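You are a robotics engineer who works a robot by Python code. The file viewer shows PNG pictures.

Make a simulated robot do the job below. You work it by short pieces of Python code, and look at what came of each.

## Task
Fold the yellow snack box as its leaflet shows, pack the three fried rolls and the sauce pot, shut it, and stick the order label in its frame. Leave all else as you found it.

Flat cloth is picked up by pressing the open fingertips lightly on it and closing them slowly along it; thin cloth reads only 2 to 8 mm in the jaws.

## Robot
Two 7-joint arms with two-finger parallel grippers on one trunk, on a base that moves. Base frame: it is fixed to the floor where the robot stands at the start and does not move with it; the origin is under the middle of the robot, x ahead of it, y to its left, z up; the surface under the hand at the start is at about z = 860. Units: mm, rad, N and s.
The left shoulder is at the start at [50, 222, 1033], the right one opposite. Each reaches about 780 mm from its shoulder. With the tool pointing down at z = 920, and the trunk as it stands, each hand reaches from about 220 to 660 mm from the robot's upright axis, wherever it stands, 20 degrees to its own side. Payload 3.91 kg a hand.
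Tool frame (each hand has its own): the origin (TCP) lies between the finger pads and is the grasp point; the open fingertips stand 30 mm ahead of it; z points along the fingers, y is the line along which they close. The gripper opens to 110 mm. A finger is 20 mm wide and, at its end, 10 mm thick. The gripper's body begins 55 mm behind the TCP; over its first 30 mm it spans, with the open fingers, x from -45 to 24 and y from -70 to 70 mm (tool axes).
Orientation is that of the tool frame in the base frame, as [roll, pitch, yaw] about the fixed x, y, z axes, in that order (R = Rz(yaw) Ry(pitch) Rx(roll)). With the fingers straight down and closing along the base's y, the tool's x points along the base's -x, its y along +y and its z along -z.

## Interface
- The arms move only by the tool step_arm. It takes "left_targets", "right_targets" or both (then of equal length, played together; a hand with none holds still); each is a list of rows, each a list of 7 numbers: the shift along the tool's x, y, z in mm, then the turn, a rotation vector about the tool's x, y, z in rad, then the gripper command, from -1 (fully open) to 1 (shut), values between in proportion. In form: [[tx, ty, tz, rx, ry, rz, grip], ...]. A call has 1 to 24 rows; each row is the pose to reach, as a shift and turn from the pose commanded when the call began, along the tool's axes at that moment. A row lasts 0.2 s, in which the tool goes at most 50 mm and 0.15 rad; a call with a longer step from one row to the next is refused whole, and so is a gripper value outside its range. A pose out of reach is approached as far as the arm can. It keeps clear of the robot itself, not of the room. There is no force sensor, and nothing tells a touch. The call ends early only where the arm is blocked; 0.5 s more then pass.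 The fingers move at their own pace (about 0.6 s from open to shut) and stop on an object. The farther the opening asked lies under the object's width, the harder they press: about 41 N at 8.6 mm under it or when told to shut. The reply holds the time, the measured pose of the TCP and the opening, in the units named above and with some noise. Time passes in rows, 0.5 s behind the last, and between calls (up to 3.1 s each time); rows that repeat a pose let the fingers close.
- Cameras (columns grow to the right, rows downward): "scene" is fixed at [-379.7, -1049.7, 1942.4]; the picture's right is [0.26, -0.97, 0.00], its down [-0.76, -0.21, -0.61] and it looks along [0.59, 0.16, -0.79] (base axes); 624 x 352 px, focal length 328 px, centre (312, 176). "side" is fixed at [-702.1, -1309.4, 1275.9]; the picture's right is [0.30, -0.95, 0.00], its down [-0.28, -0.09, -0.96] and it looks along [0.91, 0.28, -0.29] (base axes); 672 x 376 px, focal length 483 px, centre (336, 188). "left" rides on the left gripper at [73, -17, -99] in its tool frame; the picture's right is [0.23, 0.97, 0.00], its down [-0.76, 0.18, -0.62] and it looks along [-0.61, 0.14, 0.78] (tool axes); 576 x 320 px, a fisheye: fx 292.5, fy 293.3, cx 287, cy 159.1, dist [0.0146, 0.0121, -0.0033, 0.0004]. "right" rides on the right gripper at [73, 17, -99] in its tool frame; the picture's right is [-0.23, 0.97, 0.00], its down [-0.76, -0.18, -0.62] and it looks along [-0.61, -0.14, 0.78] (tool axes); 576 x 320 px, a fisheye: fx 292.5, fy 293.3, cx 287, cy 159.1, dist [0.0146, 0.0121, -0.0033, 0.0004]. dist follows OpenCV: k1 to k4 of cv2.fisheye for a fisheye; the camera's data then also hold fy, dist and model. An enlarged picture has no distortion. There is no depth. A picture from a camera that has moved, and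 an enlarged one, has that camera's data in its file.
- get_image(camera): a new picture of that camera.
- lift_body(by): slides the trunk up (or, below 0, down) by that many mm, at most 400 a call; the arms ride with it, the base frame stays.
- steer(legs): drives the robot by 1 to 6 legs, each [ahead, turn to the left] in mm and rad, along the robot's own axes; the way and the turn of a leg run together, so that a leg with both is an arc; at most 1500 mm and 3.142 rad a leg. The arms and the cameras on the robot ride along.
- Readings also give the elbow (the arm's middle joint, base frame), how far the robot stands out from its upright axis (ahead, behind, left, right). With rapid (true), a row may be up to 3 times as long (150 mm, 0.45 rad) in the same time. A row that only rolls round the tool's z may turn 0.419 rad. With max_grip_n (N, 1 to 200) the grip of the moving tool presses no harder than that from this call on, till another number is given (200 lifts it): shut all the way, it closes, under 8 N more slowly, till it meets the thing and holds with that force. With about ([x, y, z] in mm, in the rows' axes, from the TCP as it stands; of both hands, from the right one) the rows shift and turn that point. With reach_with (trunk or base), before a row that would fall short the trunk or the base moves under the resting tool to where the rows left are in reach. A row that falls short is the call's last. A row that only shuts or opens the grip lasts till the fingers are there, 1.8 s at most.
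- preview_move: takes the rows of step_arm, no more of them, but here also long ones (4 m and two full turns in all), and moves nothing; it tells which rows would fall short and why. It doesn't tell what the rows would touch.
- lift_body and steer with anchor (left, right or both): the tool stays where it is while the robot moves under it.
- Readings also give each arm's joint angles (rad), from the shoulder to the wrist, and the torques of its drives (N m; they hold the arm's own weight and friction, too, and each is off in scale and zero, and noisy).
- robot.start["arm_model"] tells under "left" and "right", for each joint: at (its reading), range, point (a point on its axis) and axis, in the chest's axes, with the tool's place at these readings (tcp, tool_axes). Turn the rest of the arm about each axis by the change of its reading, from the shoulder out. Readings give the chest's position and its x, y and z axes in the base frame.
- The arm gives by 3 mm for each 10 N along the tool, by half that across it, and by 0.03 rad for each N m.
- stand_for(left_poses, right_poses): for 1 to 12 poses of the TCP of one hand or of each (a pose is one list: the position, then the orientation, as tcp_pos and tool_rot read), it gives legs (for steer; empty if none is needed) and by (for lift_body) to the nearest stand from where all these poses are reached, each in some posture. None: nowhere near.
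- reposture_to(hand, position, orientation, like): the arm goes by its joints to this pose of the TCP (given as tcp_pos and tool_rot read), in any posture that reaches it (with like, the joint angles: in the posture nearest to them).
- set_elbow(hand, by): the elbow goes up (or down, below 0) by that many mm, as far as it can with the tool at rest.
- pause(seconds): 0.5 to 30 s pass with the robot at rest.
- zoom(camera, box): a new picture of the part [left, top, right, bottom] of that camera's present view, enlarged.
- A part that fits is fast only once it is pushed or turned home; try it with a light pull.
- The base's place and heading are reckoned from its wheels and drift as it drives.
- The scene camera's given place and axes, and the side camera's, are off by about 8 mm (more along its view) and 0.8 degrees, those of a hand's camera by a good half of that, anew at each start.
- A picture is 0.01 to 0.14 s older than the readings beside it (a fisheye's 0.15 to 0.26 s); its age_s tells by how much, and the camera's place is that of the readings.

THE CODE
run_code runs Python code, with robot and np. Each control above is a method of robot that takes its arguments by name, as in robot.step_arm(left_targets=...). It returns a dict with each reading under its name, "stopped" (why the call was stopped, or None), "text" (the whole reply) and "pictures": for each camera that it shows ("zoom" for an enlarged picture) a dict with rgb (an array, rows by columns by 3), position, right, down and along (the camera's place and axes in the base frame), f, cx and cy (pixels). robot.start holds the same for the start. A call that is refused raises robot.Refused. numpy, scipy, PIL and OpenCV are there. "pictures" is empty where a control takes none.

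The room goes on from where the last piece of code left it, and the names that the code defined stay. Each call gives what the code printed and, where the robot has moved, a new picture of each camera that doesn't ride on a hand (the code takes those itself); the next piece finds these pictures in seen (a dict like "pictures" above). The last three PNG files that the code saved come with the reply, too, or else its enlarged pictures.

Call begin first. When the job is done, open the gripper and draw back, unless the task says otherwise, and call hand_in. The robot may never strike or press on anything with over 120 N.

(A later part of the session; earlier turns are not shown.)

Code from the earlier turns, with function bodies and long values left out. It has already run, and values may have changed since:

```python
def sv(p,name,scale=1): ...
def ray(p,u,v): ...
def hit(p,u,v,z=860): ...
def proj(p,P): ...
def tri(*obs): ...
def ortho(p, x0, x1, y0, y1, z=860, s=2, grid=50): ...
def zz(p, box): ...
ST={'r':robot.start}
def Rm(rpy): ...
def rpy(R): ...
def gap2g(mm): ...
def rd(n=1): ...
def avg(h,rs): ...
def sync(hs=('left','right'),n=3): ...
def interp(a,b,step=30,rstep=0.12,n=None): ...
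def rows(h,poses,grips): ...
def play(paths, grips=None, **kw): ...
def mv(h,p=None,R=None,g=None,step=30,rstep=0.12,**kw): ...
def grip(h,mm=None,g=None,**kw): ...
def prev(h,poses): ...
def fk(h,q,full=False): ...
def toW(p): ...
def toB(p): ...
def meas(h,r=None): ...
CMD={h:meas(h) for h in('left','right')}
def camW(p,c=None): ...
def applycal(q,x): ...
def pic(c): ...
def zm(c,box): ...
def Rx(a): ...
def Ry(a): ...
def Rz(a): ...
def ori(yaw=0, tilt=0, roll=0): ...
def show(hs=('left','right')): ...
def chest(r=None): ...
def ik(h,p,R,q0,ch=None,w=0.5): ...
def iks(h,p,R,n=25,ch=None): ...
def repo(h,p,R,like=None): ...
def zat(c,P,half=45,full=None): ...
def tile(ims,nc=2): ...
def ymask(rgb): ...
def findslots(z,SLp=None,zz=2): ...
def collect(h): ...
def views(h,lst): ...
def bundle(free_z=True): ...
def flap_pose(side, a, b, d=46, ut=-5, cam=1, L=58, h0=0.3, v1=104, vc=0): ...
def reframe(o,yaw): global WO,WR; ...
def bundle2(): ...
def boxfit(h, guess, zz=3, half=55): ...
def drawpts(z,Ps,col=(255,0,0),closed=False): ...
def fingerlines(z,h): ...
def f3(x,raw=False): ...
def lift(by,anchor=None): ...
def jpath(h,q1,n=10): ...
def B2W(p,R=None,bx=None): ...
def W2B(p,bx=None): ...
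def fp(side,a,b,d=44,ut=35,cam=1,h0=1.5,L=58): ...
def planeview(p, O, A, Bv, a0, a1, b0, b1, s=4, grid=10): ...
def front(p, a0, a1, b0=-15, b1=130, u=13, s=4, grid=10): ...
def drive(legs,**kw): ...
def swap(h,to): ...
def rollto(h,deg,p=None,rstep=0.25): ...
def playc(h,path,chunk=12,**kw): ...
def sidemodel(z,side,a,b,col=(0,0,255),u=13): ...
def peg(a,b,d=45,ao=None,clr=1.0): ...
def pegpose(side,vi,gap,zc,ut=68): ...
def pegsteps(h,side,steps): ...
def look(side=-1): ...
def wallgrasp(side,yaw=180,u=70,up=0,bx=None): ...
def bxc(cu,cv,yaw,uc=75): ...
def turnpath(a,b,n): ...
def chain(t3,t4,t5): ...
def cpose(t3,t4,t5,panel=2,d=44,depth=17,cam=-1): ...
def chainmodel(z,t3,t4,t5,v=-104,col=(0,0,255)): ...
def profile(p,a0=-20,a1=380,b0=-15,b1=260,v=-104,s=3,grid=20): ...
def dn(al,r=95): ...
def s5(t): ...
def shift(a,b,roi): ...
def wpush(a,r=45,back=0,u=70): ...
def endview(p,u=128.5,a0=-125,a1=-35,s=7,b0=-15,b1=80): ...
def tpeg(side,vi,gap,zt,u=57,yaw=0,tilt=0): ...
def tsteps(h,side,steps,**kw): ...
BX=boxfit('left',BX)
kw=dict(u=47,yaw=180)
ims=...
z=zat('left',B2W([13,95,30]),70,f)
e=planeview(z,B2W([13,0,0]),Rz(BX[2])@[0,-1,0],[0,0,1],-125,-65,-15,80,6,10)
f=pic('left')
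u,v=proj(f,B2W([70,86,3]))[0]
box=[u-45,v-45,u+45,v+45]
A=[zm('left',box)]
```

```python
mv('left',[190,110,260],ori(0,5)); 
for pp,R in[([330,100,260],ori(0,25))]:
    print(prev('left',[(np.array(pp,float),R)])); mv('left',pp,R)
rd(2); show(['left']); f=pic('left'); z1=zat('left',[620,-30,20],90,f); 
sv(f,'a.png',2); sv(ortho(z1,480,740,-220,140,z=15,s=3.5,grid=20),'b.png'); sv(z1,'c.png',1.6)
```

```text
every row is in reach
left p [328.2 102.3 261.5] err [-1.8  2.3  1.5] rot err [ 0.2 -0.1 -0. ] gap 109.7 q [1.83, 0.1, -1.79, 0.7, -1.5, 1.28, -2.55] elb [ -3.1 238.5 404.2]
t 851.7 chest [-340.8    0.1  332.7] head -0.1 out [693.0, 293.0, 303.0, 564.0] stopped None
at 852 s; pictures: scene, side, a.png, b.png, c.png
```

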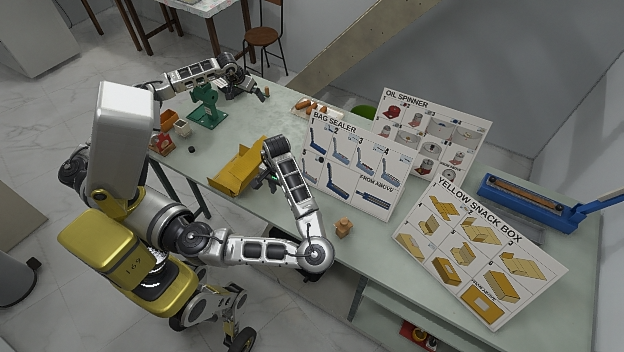

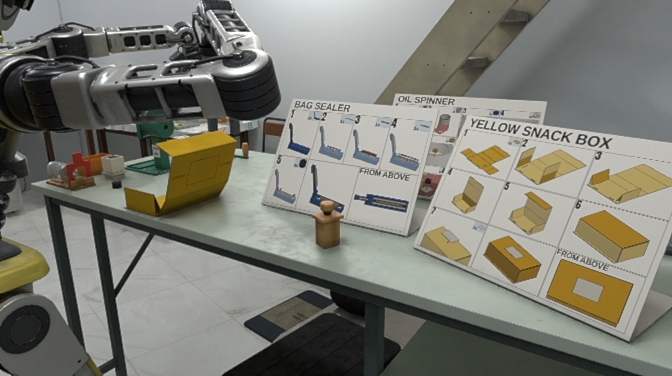

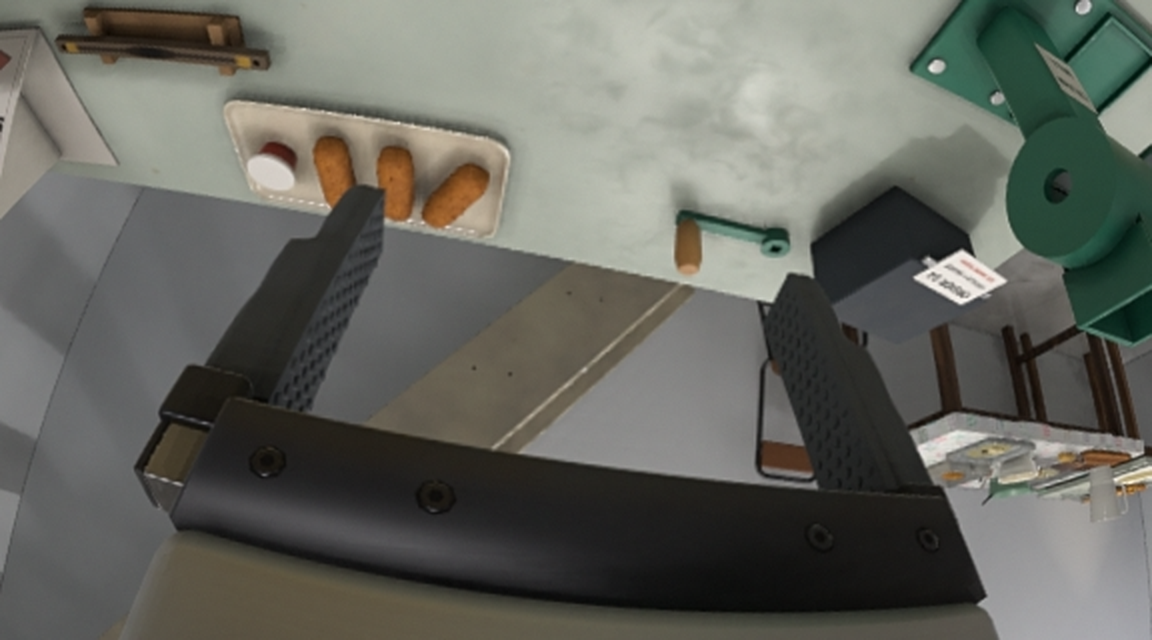

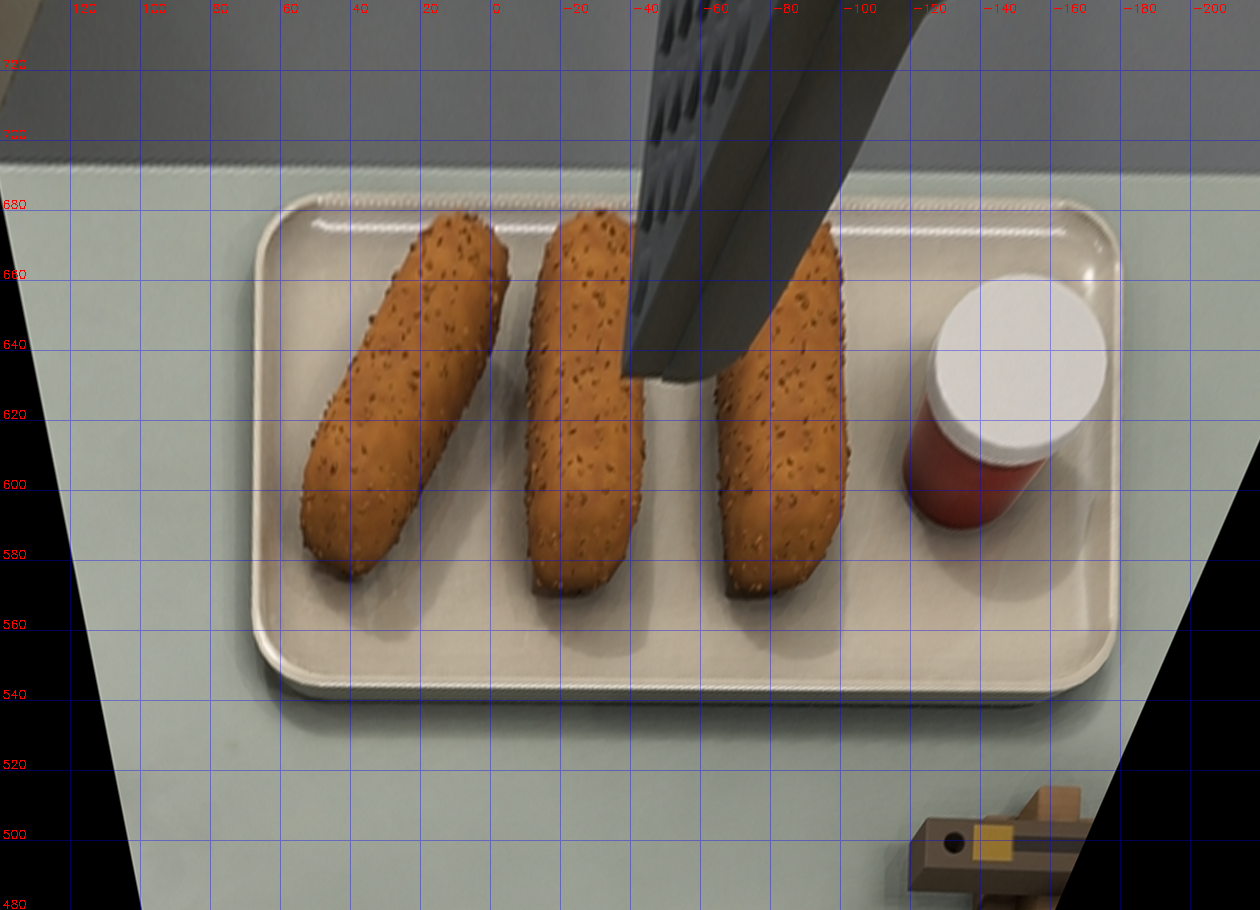

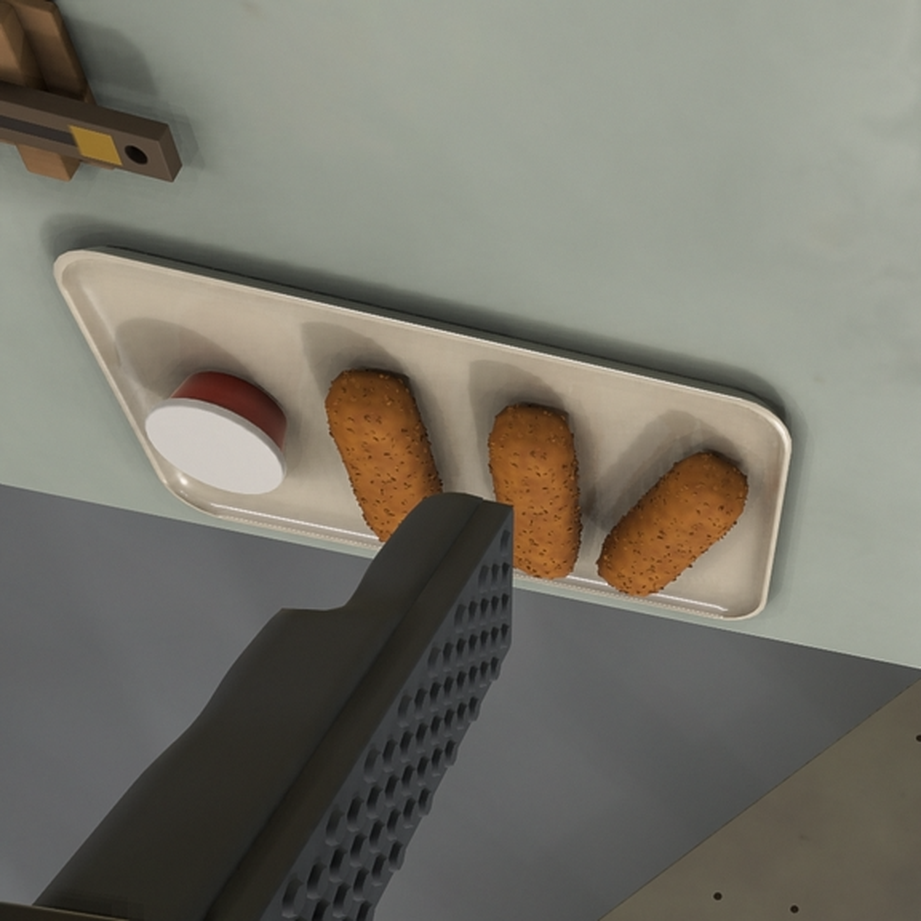

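```python
mv('left',[40,160,290],ori(0,0)); mv('right',[-20,-250,270],ori(0,-22)); rd(); show()
f=pic('right'); sv(ortho(f,-400,200,-700,650,z=-860,s=1,grid=50),'a.png'); sv(f,'b.png',2)
```

```text
left p [ 38.9 159.  290.7] err [-1.1 -1.   0.7] rot err [ 0.1 -0.2 -0.3] gap 109.7 q [2.13, 0.75, -1.73, 1.92, -1.12, 1.65, -2.0] elb [-97.6 414.5 450.7]
right p [ -21.8 -250.6  269.7] err [-1.8 -0.6 -0.3] rot err [-0.2 -0.2 -0.1] gap 50.1 q [1.84, 1.05, -1.5, 1.97, -0.98, 2.0, -2.06] elb [-127.7 -470.6  377.6]
t 855.8 chest [-341.2    0.5  330.8] head -0.1 out [442.0, 293.0, 472.0, 534.0] stopped None
at 856 s; pictures: scene, side, a.png, b.png
```

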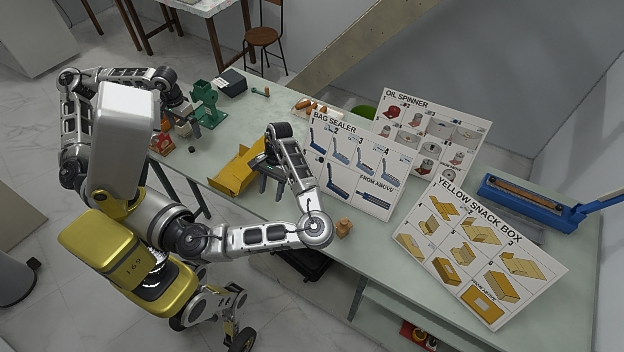

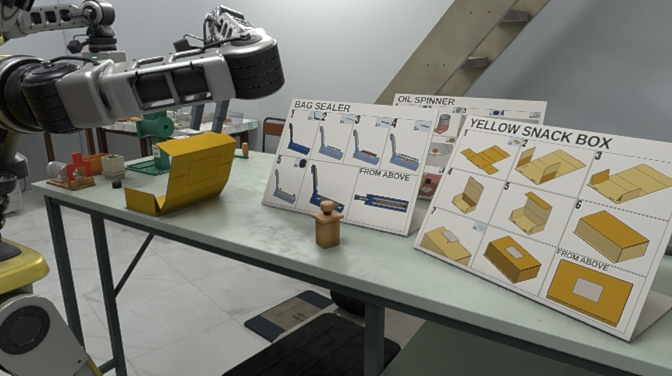

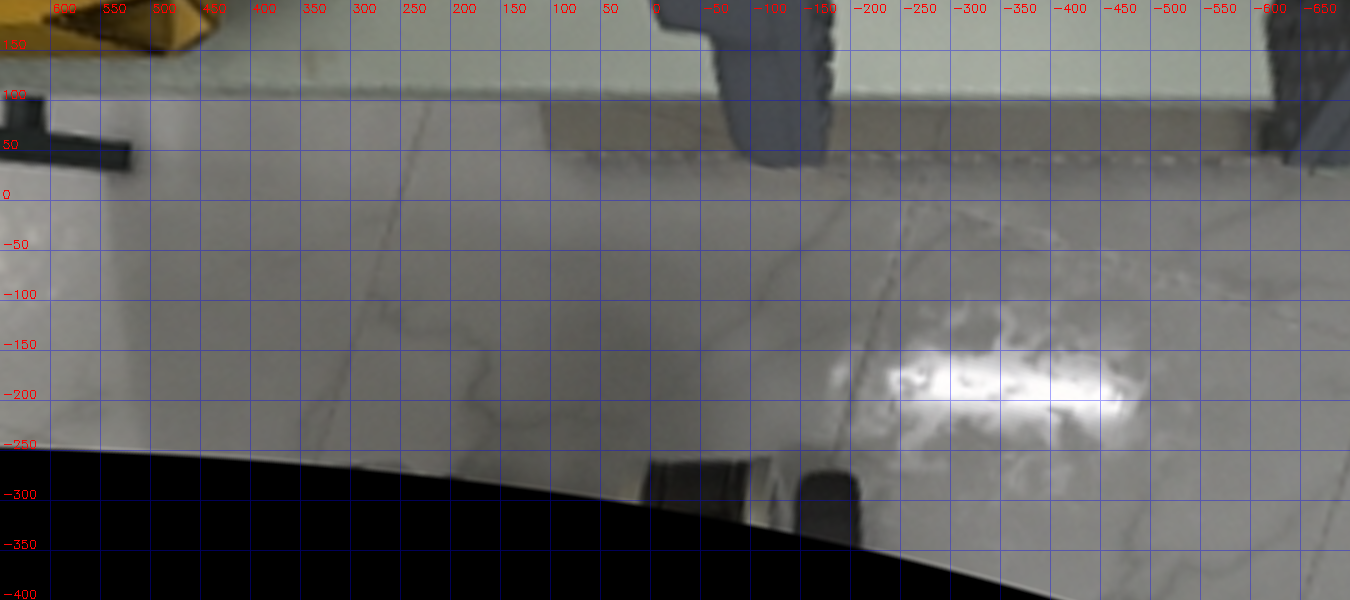

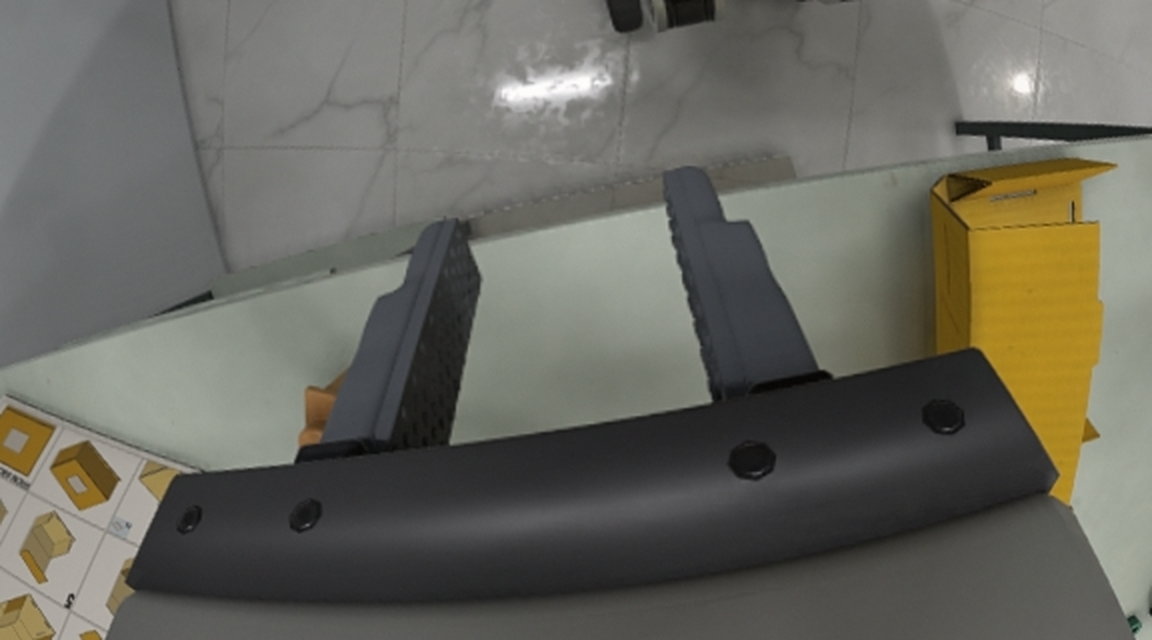

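```python
mv('right',[-10,-130,290],ori(0,0))
drive([[0,np.radians(-50)]]); i0=pic('right')
drive([[0,np.radians(-52)]]); i1=pic('right'); show()
sv(tile([i0,i1]),'a.png',1.5)
```

```text
left p [-275.4 -406.1  291. ] err [0. 0. 0.] rot err [0. 0. 0.] gap 109.7 q [2.12, 0.75, -1.73, 1.92, -1.12, 1.65, -2.0] elb [   5.7 -331.6  452.5]
right p [-544.7 -287.3  291.8] err [0. 0. 0.] rot err [0. 0. 0.] gap 50.1 q [2.02, 0.75, -1.52, 2.1, -1.1, 1.7, -1.74] elb [-798.5 -154.   433.2]
t 862.8 chest [-340.1    0.6  332.5] head -104.0 out [426.0, 293.0, 473.0, 470.0] stopped None
at 863 s; pictures: scene, side, a.png
```

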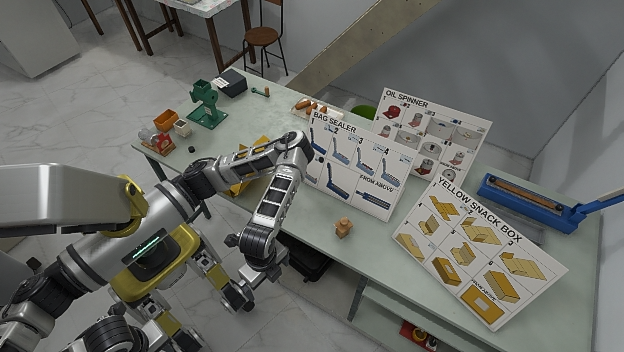

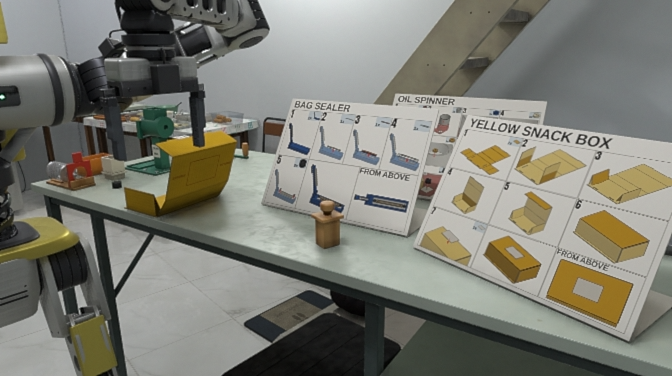

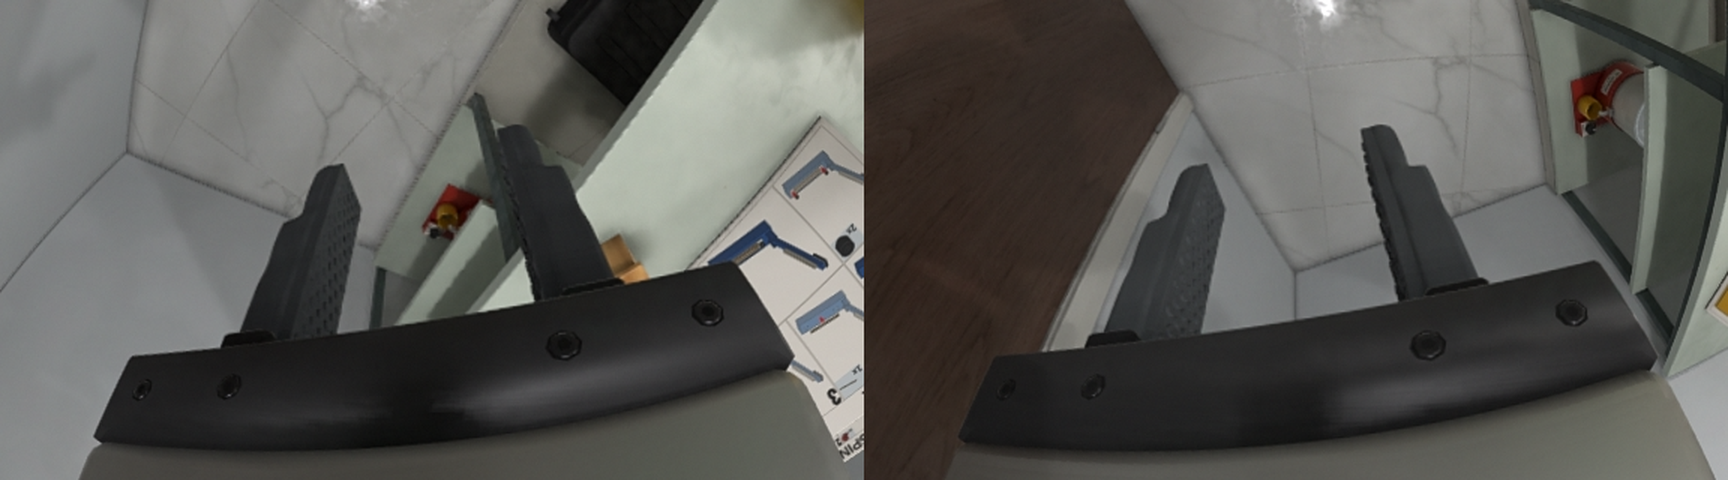

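```python
print([hit(i1,u,v,-860) for u,v in[(175,1),(210,62),(288,181),(455,122)]])
f=pic('scene'); sv(ortho(f,-1000,300,-600,1400,z=-860,s=0.6,grid=100),'a.png')
```

```text
[array([-993.8, -139.1, -860. ]), array([-1018.9,  -457.9,  -860. ]), array([-1041.8, -1269. ,  -860. ]), array([  -22.6, -1320. ,  -860. ])]
at 863 s; pictures: a.png
```

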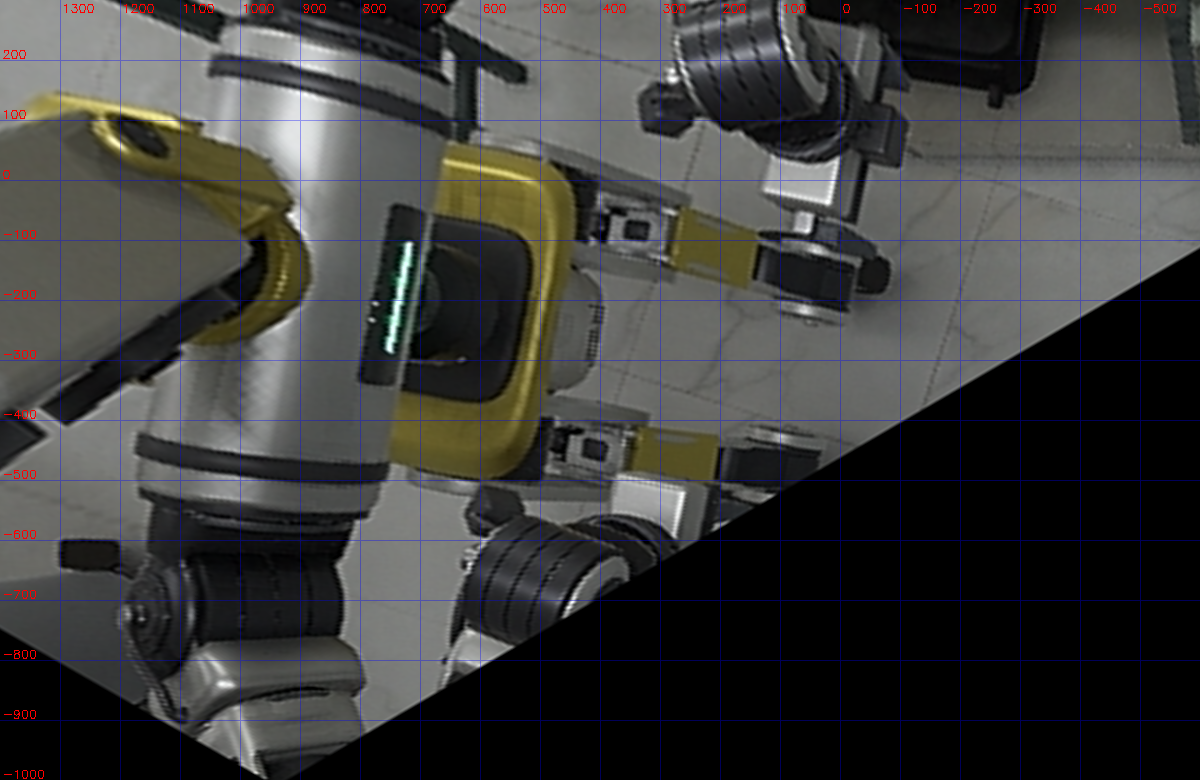

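```python
drive([[-295,0]]); h=np.degrees(ST['r']['robot x, y, heading'][2])+15.05
drive([[0,np.radians(-90-h)]]); show()
p,R=np.array([100,-20,290.]),ori(-90,0); w=(np.array([110,150,230.]),ori(-40,0))
print(prev('left',interp(CMD['left'],(p,R),n=5)+interp((p,R),(np.array([130,110,290.]),ori(-60,0)),n=4)))
```

```text
left p [-117.3  -98.7  291.4] err [0. 0. 0.] rot err [0. 0. 0.] gap 109.7 q [2.12, 0.75, -1.73, 1.92, -1.12, 1.65, -2.0] elb [135.8  34.6 451.4]
right p [-407.4  -46.   289.7] err [0. 0. 0.] rot err [0. 0. 0.] gap 50.1 q [2.02, 0.75, -1.52, 2.1, -1.1, 1.7, -1.74] elb [-685.7   23.9  433.1]
t 866.5 chest [-276.1  280.1  332.6] head -90.6 out [426.0, 293.0, 473.0, 471.0] stopped None
left hand would fall short: row 6, 7, 8, 9 (row 6: joint 6 at its end (1 is at the shoulder); short by 18.0 mm and 0.07 rad; another posture of the arm reaches the last pose; with reach_with the robot looks for a place from which the rows are in reach)
at 867 s; pictures: scene, side
```

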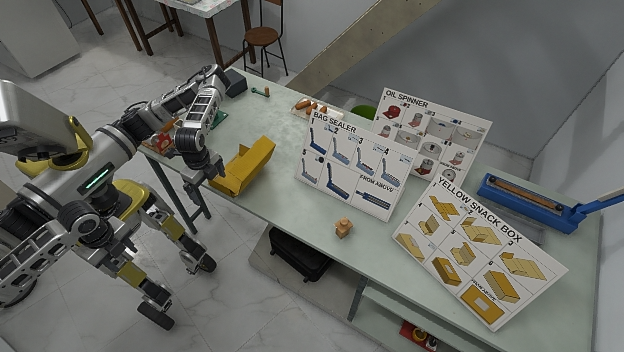

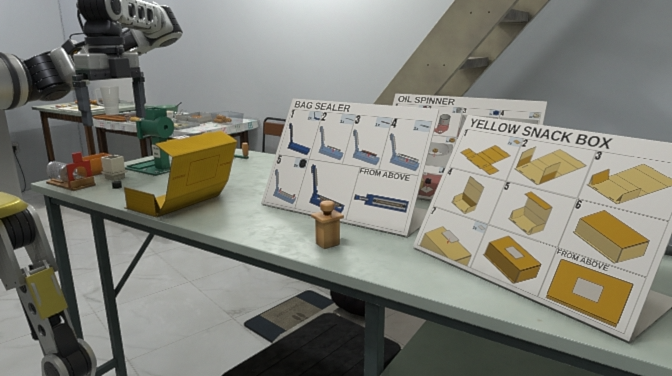

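```python
cp,cR=chest(); q0=np.array(ST['r']['left_joint angles'])
def chk(av,p,R,cz=None,n=14):
    ch=(np.array([cp[0],av,cz or cp[2]]),cR); s=iks('left',p,R,n,ch); print('axis',av,'p',np.array(p),len(s))
    for m,q,e in s[:4]: print('   ',round(m,2),np.round(q,2).tolist(),e)
chk(450,[55,50,37],ori(-90,35)); chk(450,[180,50,37],ori(-90,35))
for av in(90,160): chk(av,[606,-26,37],ori(0,38),280); chk(av,[600,-135,42],ori(-15,38),280)
```

```text
axis 450 p [55 50 37] 13
    0.31 [0.73, 1.43, -1.23, 2.21, -2.54, 0.88, -2.04] [238.8 357.9 292.7]
    0.31 [1.38, 1.43, -1.93, 2.21, 0.58, -0.83, 1.2] [238.8 345.2 314.7]
    0.31 [-0.1, 1.18, -0.25, 2.21, -2.51, 1.07, -2.36] [219.7 395.2 213.3]
    0.31 [0.54, 1.42, -1.03, 2.21, -2.53, 0.9, -2.07] [238.2 362.  285.2]
axis 450 p [180  50  37] 13
    0.57 [1.3, 1.64, -1.81, 1.94, 1.02, -0.54, 0.6] [244.6 405.4 328.5]
    0.57 [0.51, 1.65, -1.06, 1.94, 1.0, -0.49, 0.67] [244.4 397.1 342.7]
    0.52 [0.58, 1.65, -1.13, 1.94, -2.14, 0.49, -2.48] [244.5 398.  341.2]
    0.52 [0.6, 1.65, -1.14, 1.94, -2.14, 0.49, -2.48] [244.5 398.2 340.9]
axis 90 p [606 -26  37] 11
    0.77 [0.87, 0.97, 1.69, 0.8, -0.81, -0.99, -0.26] [204.  -71.5 180.5]
    0.77 [1.07, 1.76, -1.8, 0.8, 1.68, -0.6, 0.8] [242.   77.8 294.2]
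    0.65 [1.3, 1.78, -1.91, 0.8, 1.56, -0.65, 0.8] [241.3  85.2 284.8]
    0.62 [1.37, 1.04, 1.94, 0.8, -1.37, -0.73, -0.43] [213.3 -87.6 246.1]
axis 90 p [ 600 -135   42] 10
    0.63 [1.35, 0.96, 1.87, 0.66, -1.29, -0.79, -0.48] [ 202.4 -106.7  240.2]
    0.63 [0.99, 0.94, 1.53, 0.66, -0.75, -0.97, -0.33] [198.6 -92.  192.7]
    0.63 [0.58, 1.59, -1.14, 0.66, 1.72, -0.63, 0.5] [244.3  28.4 273.7]
    0.63 [0.86, 0.94, 1.41, 0.66, -0.57, -1.02, -0.26] [199.6 -80.  179.2]
axis 160 p [606 -26  37] 10
    0.62 [1.24, 0.97, 1.82, 0.65, -1.36, -0.78, -0.12] [203.1 -31.  226.4]
    0.62 [0.94, 0.95, 1.53, 0.65, -0.89, -0.95, -0.02] [200.5 -14.7 187.6]
    0.62 [0.56, 1.59, -1.18, 0.65, 1.58, -0.7, 0.84] [244.4  99.9 274.2]
    0.62 [1.28, 1.59, -1.85, 0.65, -1.6, 0.72, -2.3] [244.4 101.9 271.2]
axis 160 p [ 600 -135   42] 0
at 867 s; pictures: none, as the robot has not moved
```

```python
CAR=(np.array([380,110,235.]),ori(-25,35))
w1=(np.array([130,-60,295.]),ori(-80,5)); w2=(np.array([270,40,280.]),ori(-50,20))
pth=interp(CMD['left'],w1)+interp(w1,w2)+interp(w2,CAR); t=prev('left',pth); print(len(pth),t)
if 'every' in t:
    grip('left',50); playc('left',pth,24); show()
    sv(pic('left'),'a.png',2)
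```

```text
20 every row is in reach
left p [378.7 109.1 235. ] err [-1.3 -0.9  0. ] rot err [-0.   0.1 -0.1] gap 49.9 q [1.8, 2.29, -1.43, 2.01, -2.02, 1.49, -2.36] elb [181.8 409.2 294.2]
right p [-407.   -46.   289.8] err [0.4 0.  0.1] rot err [ 0.  -0.   0.1] gap 50.1 q [2.03, 0.75, -1.52, 2.1, -1.1, 1.7, -1.74] elb [-685.7   23.9  433.1]
t 874.5 chest [-274.8  279.3  329. ] head -90.5 out [372.0, 293.0, 690.0, 470.0] stopped None
at 875 s; pictures: scene, side, a.png
```

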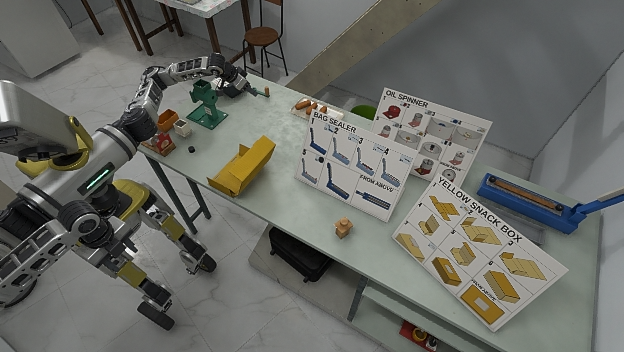

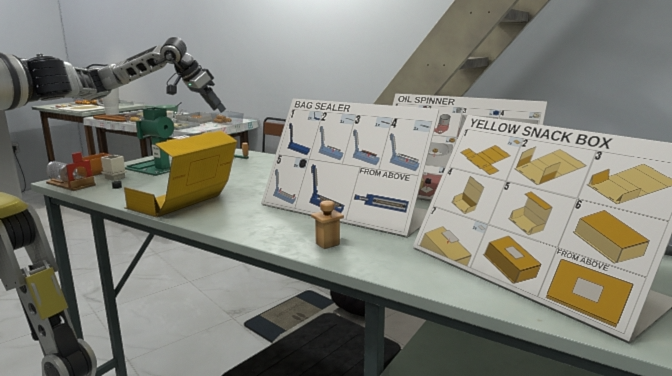

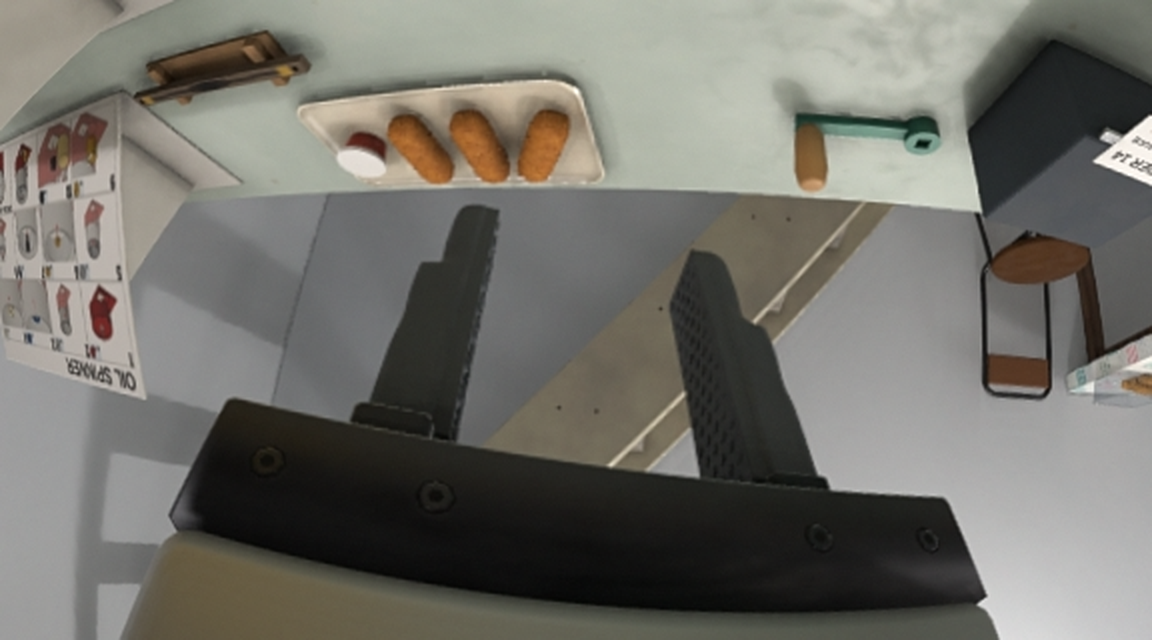

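```python
def goto_v(v):
    d=chest()[0][1]-v; r=drive([[float(d),0]],anchor='left'); return r
goto_v(90); show()
mv('left',[520,0,150],ori(0,30)); rd(2); show(['left'])
f=pic('left'); z1=zat('left',[615,-40,15],125,f); sv(f,'a.png',2); sv(ortho(z1,500,720,-200,100,z=18,s=4,grid=10),'b.png')
```

```text
left p [378.5 110.3 235.2] err [0. 0. 0.] rot err [0. 0. 0.] gap 49.9 q [2.31, 2.56, -1.27, 2.03, -2.15, 1.85, -2.94] elb [124.3 272.6 176.7]
right p [-407.7 -184.7  291.3] err [0. 0. 0.] rot err [0. 0. 0.] gap 50.1 q [2.02, 0.75, -1.52, 2.1, -1.1, 1.7, -1.74] elb [-684.4 -119.8  432.7]
t 878.1 chest [-275.2  141.2  333.1] head -90.5 out [371.0, 293.0, 690.0, 471.0] stopped None
left p [517.6  -1.7 149.3] err [-2.4 -1.7 -0.7] rot err [ 0.1 -0.2  0.2] gap 49.9 q [2.21, 2.08, -1.81, 1.33, -2.33, 1.45, -2.34] elb [217.9 190.6 252.8]
t 880.9 chest [-275.3  141.   332.7] head -90.5 out [372.0, 293.0, 816.0, 471.0] stopped None
at 881 s; pictures: scene, side, a.png, b.png
```

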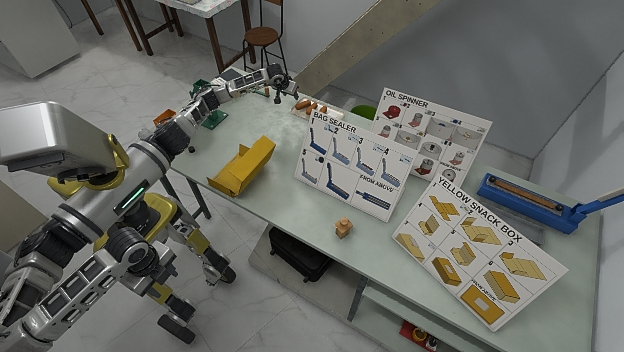

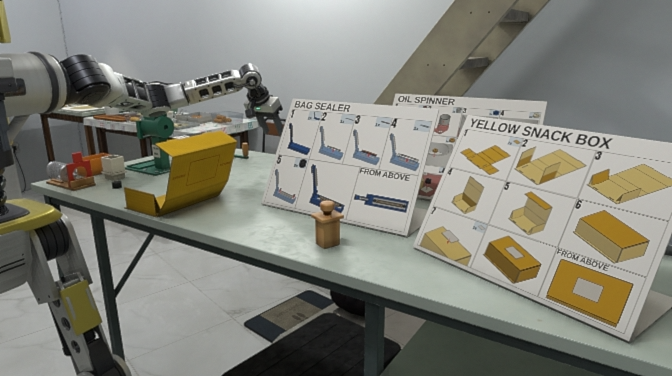

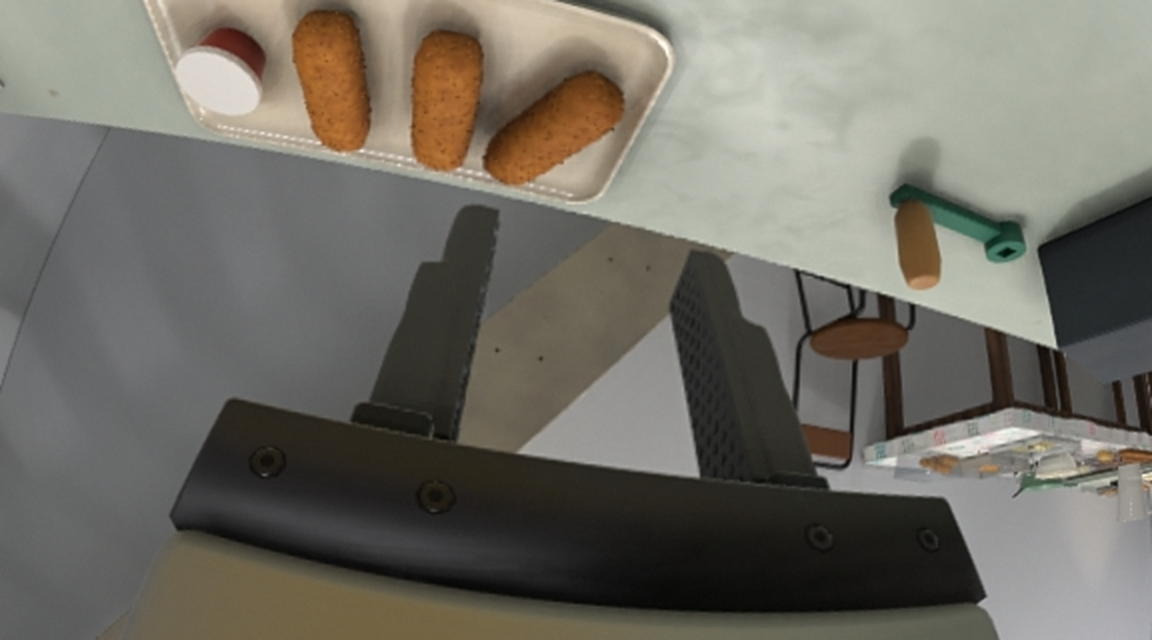

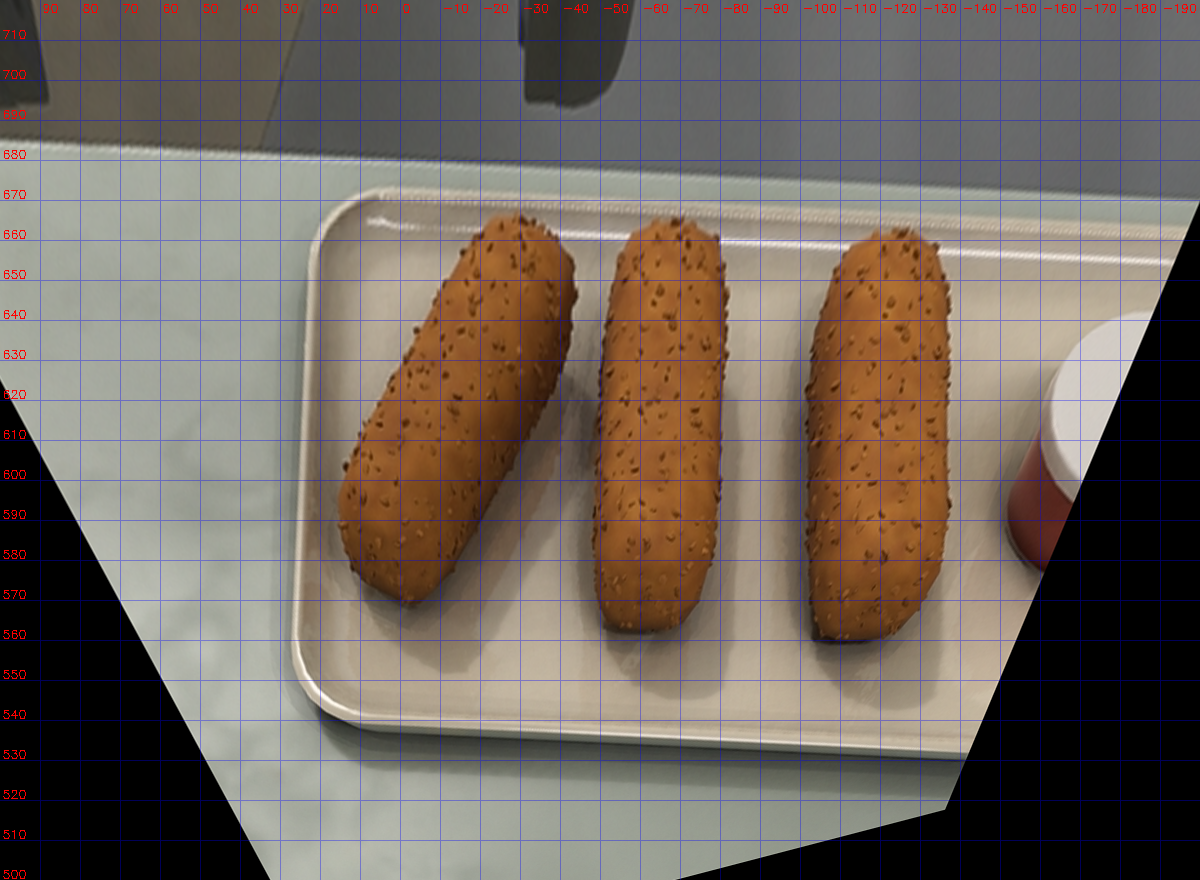

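```python
rd(); show()
s=pic('scene'); d=pic('side'); l=pic('left')
sv(s['rgb'],'a',2); sv(d['rgb'],'b',2); sv(l['rgb'],'c',2)
```

```text
left p [517.6  -1.7 149.3] err [-2.4 -1.7 -0.7] rot err [ 0.1 -0.2  0.2] gap 49.9 q [2.21, 2.08, -1.81, 1.33, -2.33, 1.45, -2.34] elb [217.9 190.6 252.8]
right p [-407.8 -184.9  291.3] err [-0.  -0.2  0. ] rot err [-0.  -0.1  0.1] gap 50.1 q [2.02, 0.75, -1.52, 2.1, -1.1, 1.7, -1.74] elb [-684.4 -119.8  432.7]
t 881.4 chest [-275.3  141.   332.7] head -90.5 out [372.0, 293.0, 816.0, 471.0] stopped None
Traceback (most recent call last):
  File "code97", line 3, in <module>
    sv(s['rgb'],'a',2); sv(d['rgb'],'b',2); sv(l['rgb'],'c',2)
    ~~^^^^^^^^^^^^^^^^
  File "code1", line 7, in sv
    im.save(name)
    ~~~~~~~^^^^^^
ValueError: unknown file extension:
at 881 s; pictures: scene, side
```

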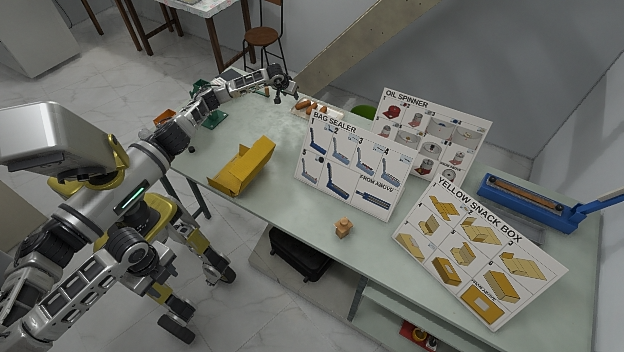

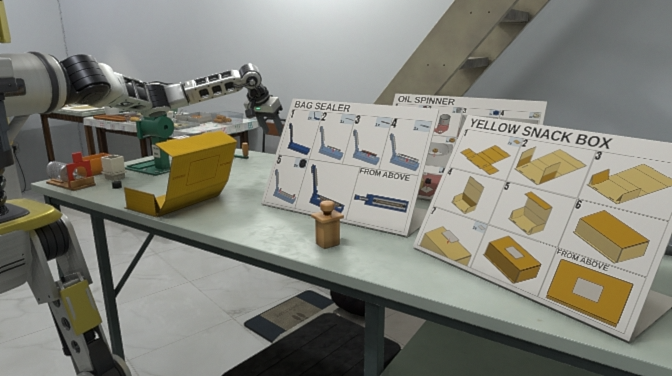

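```python
l=pic('left')
sv(l['rgb'],'c.png',2)
z=zat('left',[612,-80,18],110,l)
sv(z['rgb'],'a.png',1)
sv(ortho(z,520,720,-230,50,18,3,20),'b.png',1)
```

```text
at 881 s; pictures: c.png, a.png, b.png
```

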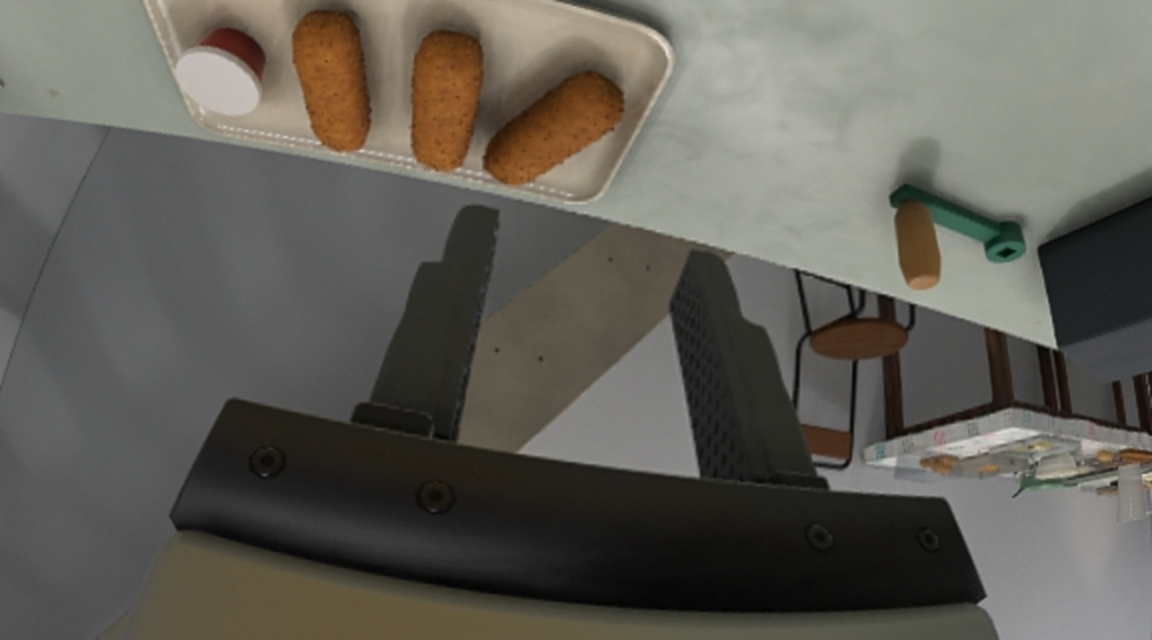

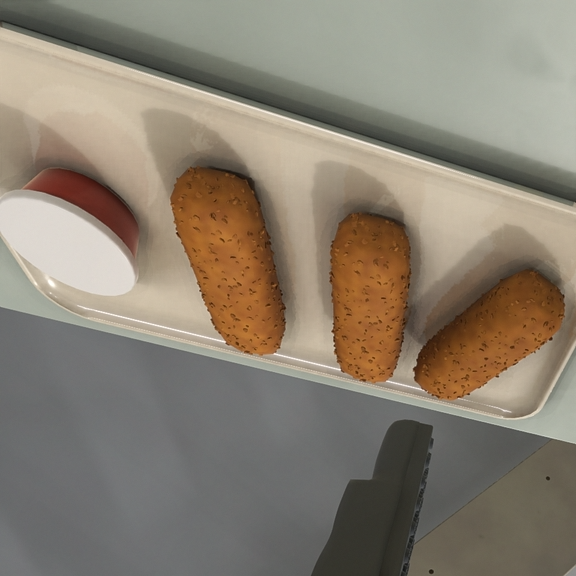

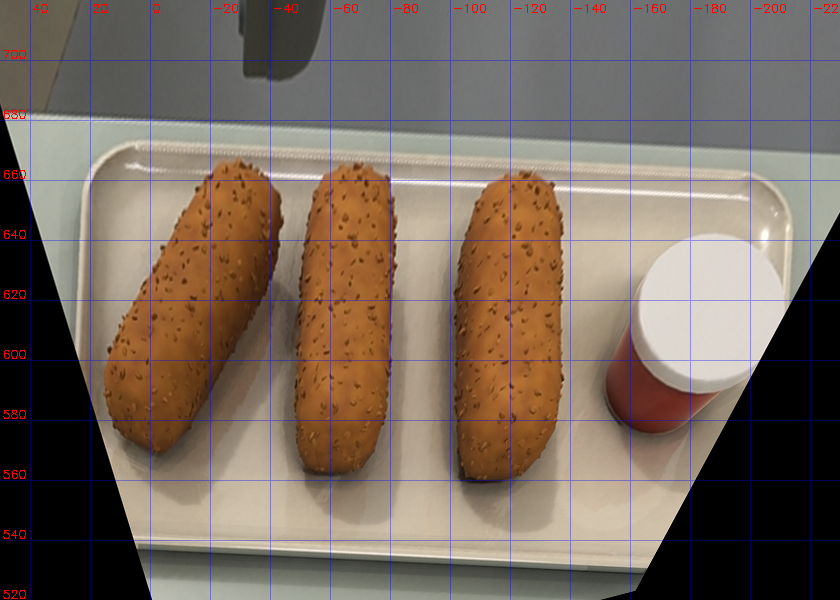

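```python
def rollpose(c,yaw,tilt,zt=37,along=0):
    R=ori(yaw,tilt); d=(zt-18)/np.cos(np.radians(tilt))
    p=np.array([c[0],c[1],18.])+Rz(yaw)@np.array([along,0,0])-R[:,2]*d
    return p,R
pA,RA=rollpose((615,-14.5),-24,35,37,-3)
print(pA)
print(prev('left',[(pA+[0,0,60],RA),(pA,RA)])[:500])
```

```text
[600.1  -7.9  37. ]
left hand would fall short: row 1, 2 (row 1: joint 7 at its end (1 is at the shoulder); short by 5.0 mm and 0.017 rad; another posture of the arm reaches the last pose; with reach_with the robot looks for a place from which the rows are in reach)
at 881 s; pictures: scene, side
```

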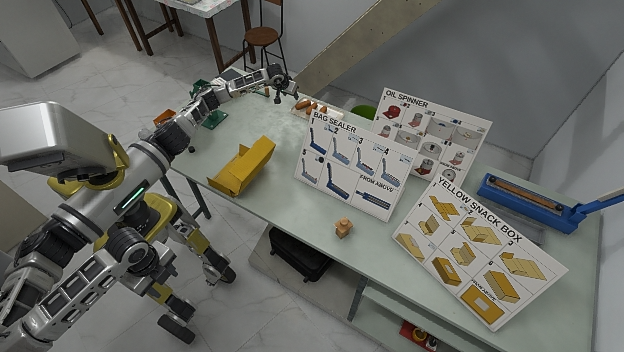

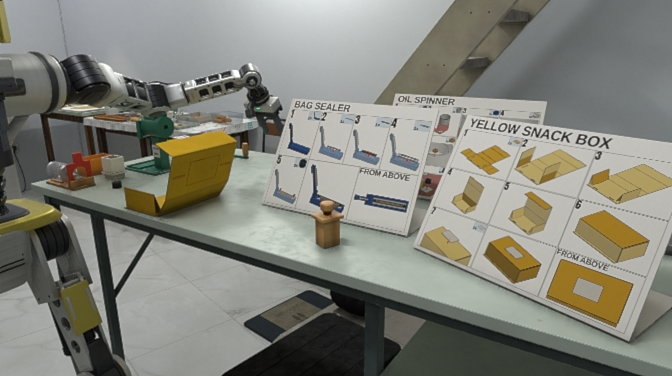

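```python
cp,cR=chest(); q0=np.array(ST['r']['left_joint angles'])
print(cp,cR)
for dv in (0,-50,-100):
  for name,c,yaw in (('A',(615,-14.5),-24),('B',(611,-64.5),-3),('C',(609,-119),-3),('P',(598,-177),-10)):
    for tilt in (30,35):
        p,R=rollpose(c,yaw,tilt)
        q,e=ik('left',p,R,q0,(cp+[0,dv,0],cR))
        print(dv,name,tilt,np.round(q,2).tolist(),round(e,1),(cp+[0,dv,0]+cR@fk('left',q,True)[2][3]).round())
```

```text
[-275.3  141.   332.7] [[ 0.  1.  0.]
 [-1.  0.  0.]
 [ 0.  0.  1.]]
0 A 30 [2.3, 1.82, -2.54, 0.66, -1.61, 0.73, -2.97] 20.8 [238. 129. 278.]
0 A 35 [2.22, 1.84, -2.51, 0.69, -1.57, 0.63, -2.97] 12.5 [237. 137. 279.]
0 B 30 [0.92, 1.29, -1.91, 0.14, -0.79, 0.77, -2.8] 4.7 [228.  16. 266.]
0 B 35 [1.03, 1.43, -1.9, 0.46, -1.17, 0.62, -2.5] 0.0 [239.  44. 296.]
0 C 30 [1.09, 1.21, -2.28, 0.14, -0.65, 0.75, -2.69] 16.5 [220.  -8. 266.]
0 C 35 [1.05, 1.2, -2.14, 0.14, -0.83, 0.69, -2.62] 5.8 [218. -10. 262.]
0 P 30 [1.14, 1.14, -2.17, 0.14, -0.81, 0.73, -2.74] 23.3 [212. -29. 265.]
0 P 35 [1.13, 1.13, -2.26, 0.14, -0.76, 0.66, -2.69] 12.6 [210. -30. 261.]
-50 A 30 [2.0, 1.9, -2.31, 0.74, -1.57, 0.69, -2.97] 26.0 [233. 111. 286.]
-50 A 35 [1.97, 1.94, -2.29, 0.79, -1.57, 0.59, -2.97] 18.6 [230. 123. 285.]
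-50 B 30 [0.91, 1.47, -1.93, 0.4, -0.79, 0.67, -2.78] 0.0 [242.   9. 297.]
-50 B 35 [1.62, 1.58, -2.54, 0.64, -1.17, 0.53, -2.49] 0.0 [245.  34. 317.]
-50 C 30 [0.96, 1.28, -2.04, 0.14, -0.71, 0.77, -2.79] 4.2 [227. -36. 266.]
-50 C 35 [1.06, 1.43, -1.92, 0.47, -1.2, 0.62, -2.47] 0.0 [239.  -7. 297.]
-50 P 30 [1.0, 1.22, -1.69, 0.14, -1.1, 0.78, -2.82] 8.0 [220. -58. 266.]
-50 P 35 [0.98, 1.32, -1.63, 0.37, -1.33, 0.67, -2.6] 0.0 [231. -34. 280.]
-100 A 30 [1.85, 1.99, -2.2, 0.81, -1.57, 0.65, -2.97] 34.0 [225.  92. 292.]
-100 A 35 [1.84, 2.03, -2.2, 0.86, -1.57, 0.55, -2.97] 27.3 [221. 102. 291.]
-100 B 30 [2.75, 1.95, -2.29, 0.53, -2.28, 0.98, -2.81] 0.0 [229.  17. 239.]
-100 B 35 [2.57, 2.02, -2.23, 0.72, -2.3, 0.91, -2.66] 0.0 [222.  45. 229.]
-100 C 30 [0.97, 1.48, -1.98, 0.42, -0.83, 0.67, -2.75] 0.0 [242. -41. 300.]
-100 C 35 [1.65, 1.58, -2.54, 0.66, -1.22, 0.54, -2.45] 0.0 [245. -16. 317.]
-100 P 30 [0.97, 1.41, -1.77, 0.4, -1.04, 0.7, -2.78] 0.0 [238. -59. 292.]
-100 P 35 [1.34, 1.51, -2.19, 0.64, -1.23, 0.54, -2.52] 0.0 [243. -38. 314.]
at 881 s; pictures: none, as the robot has not moved
```

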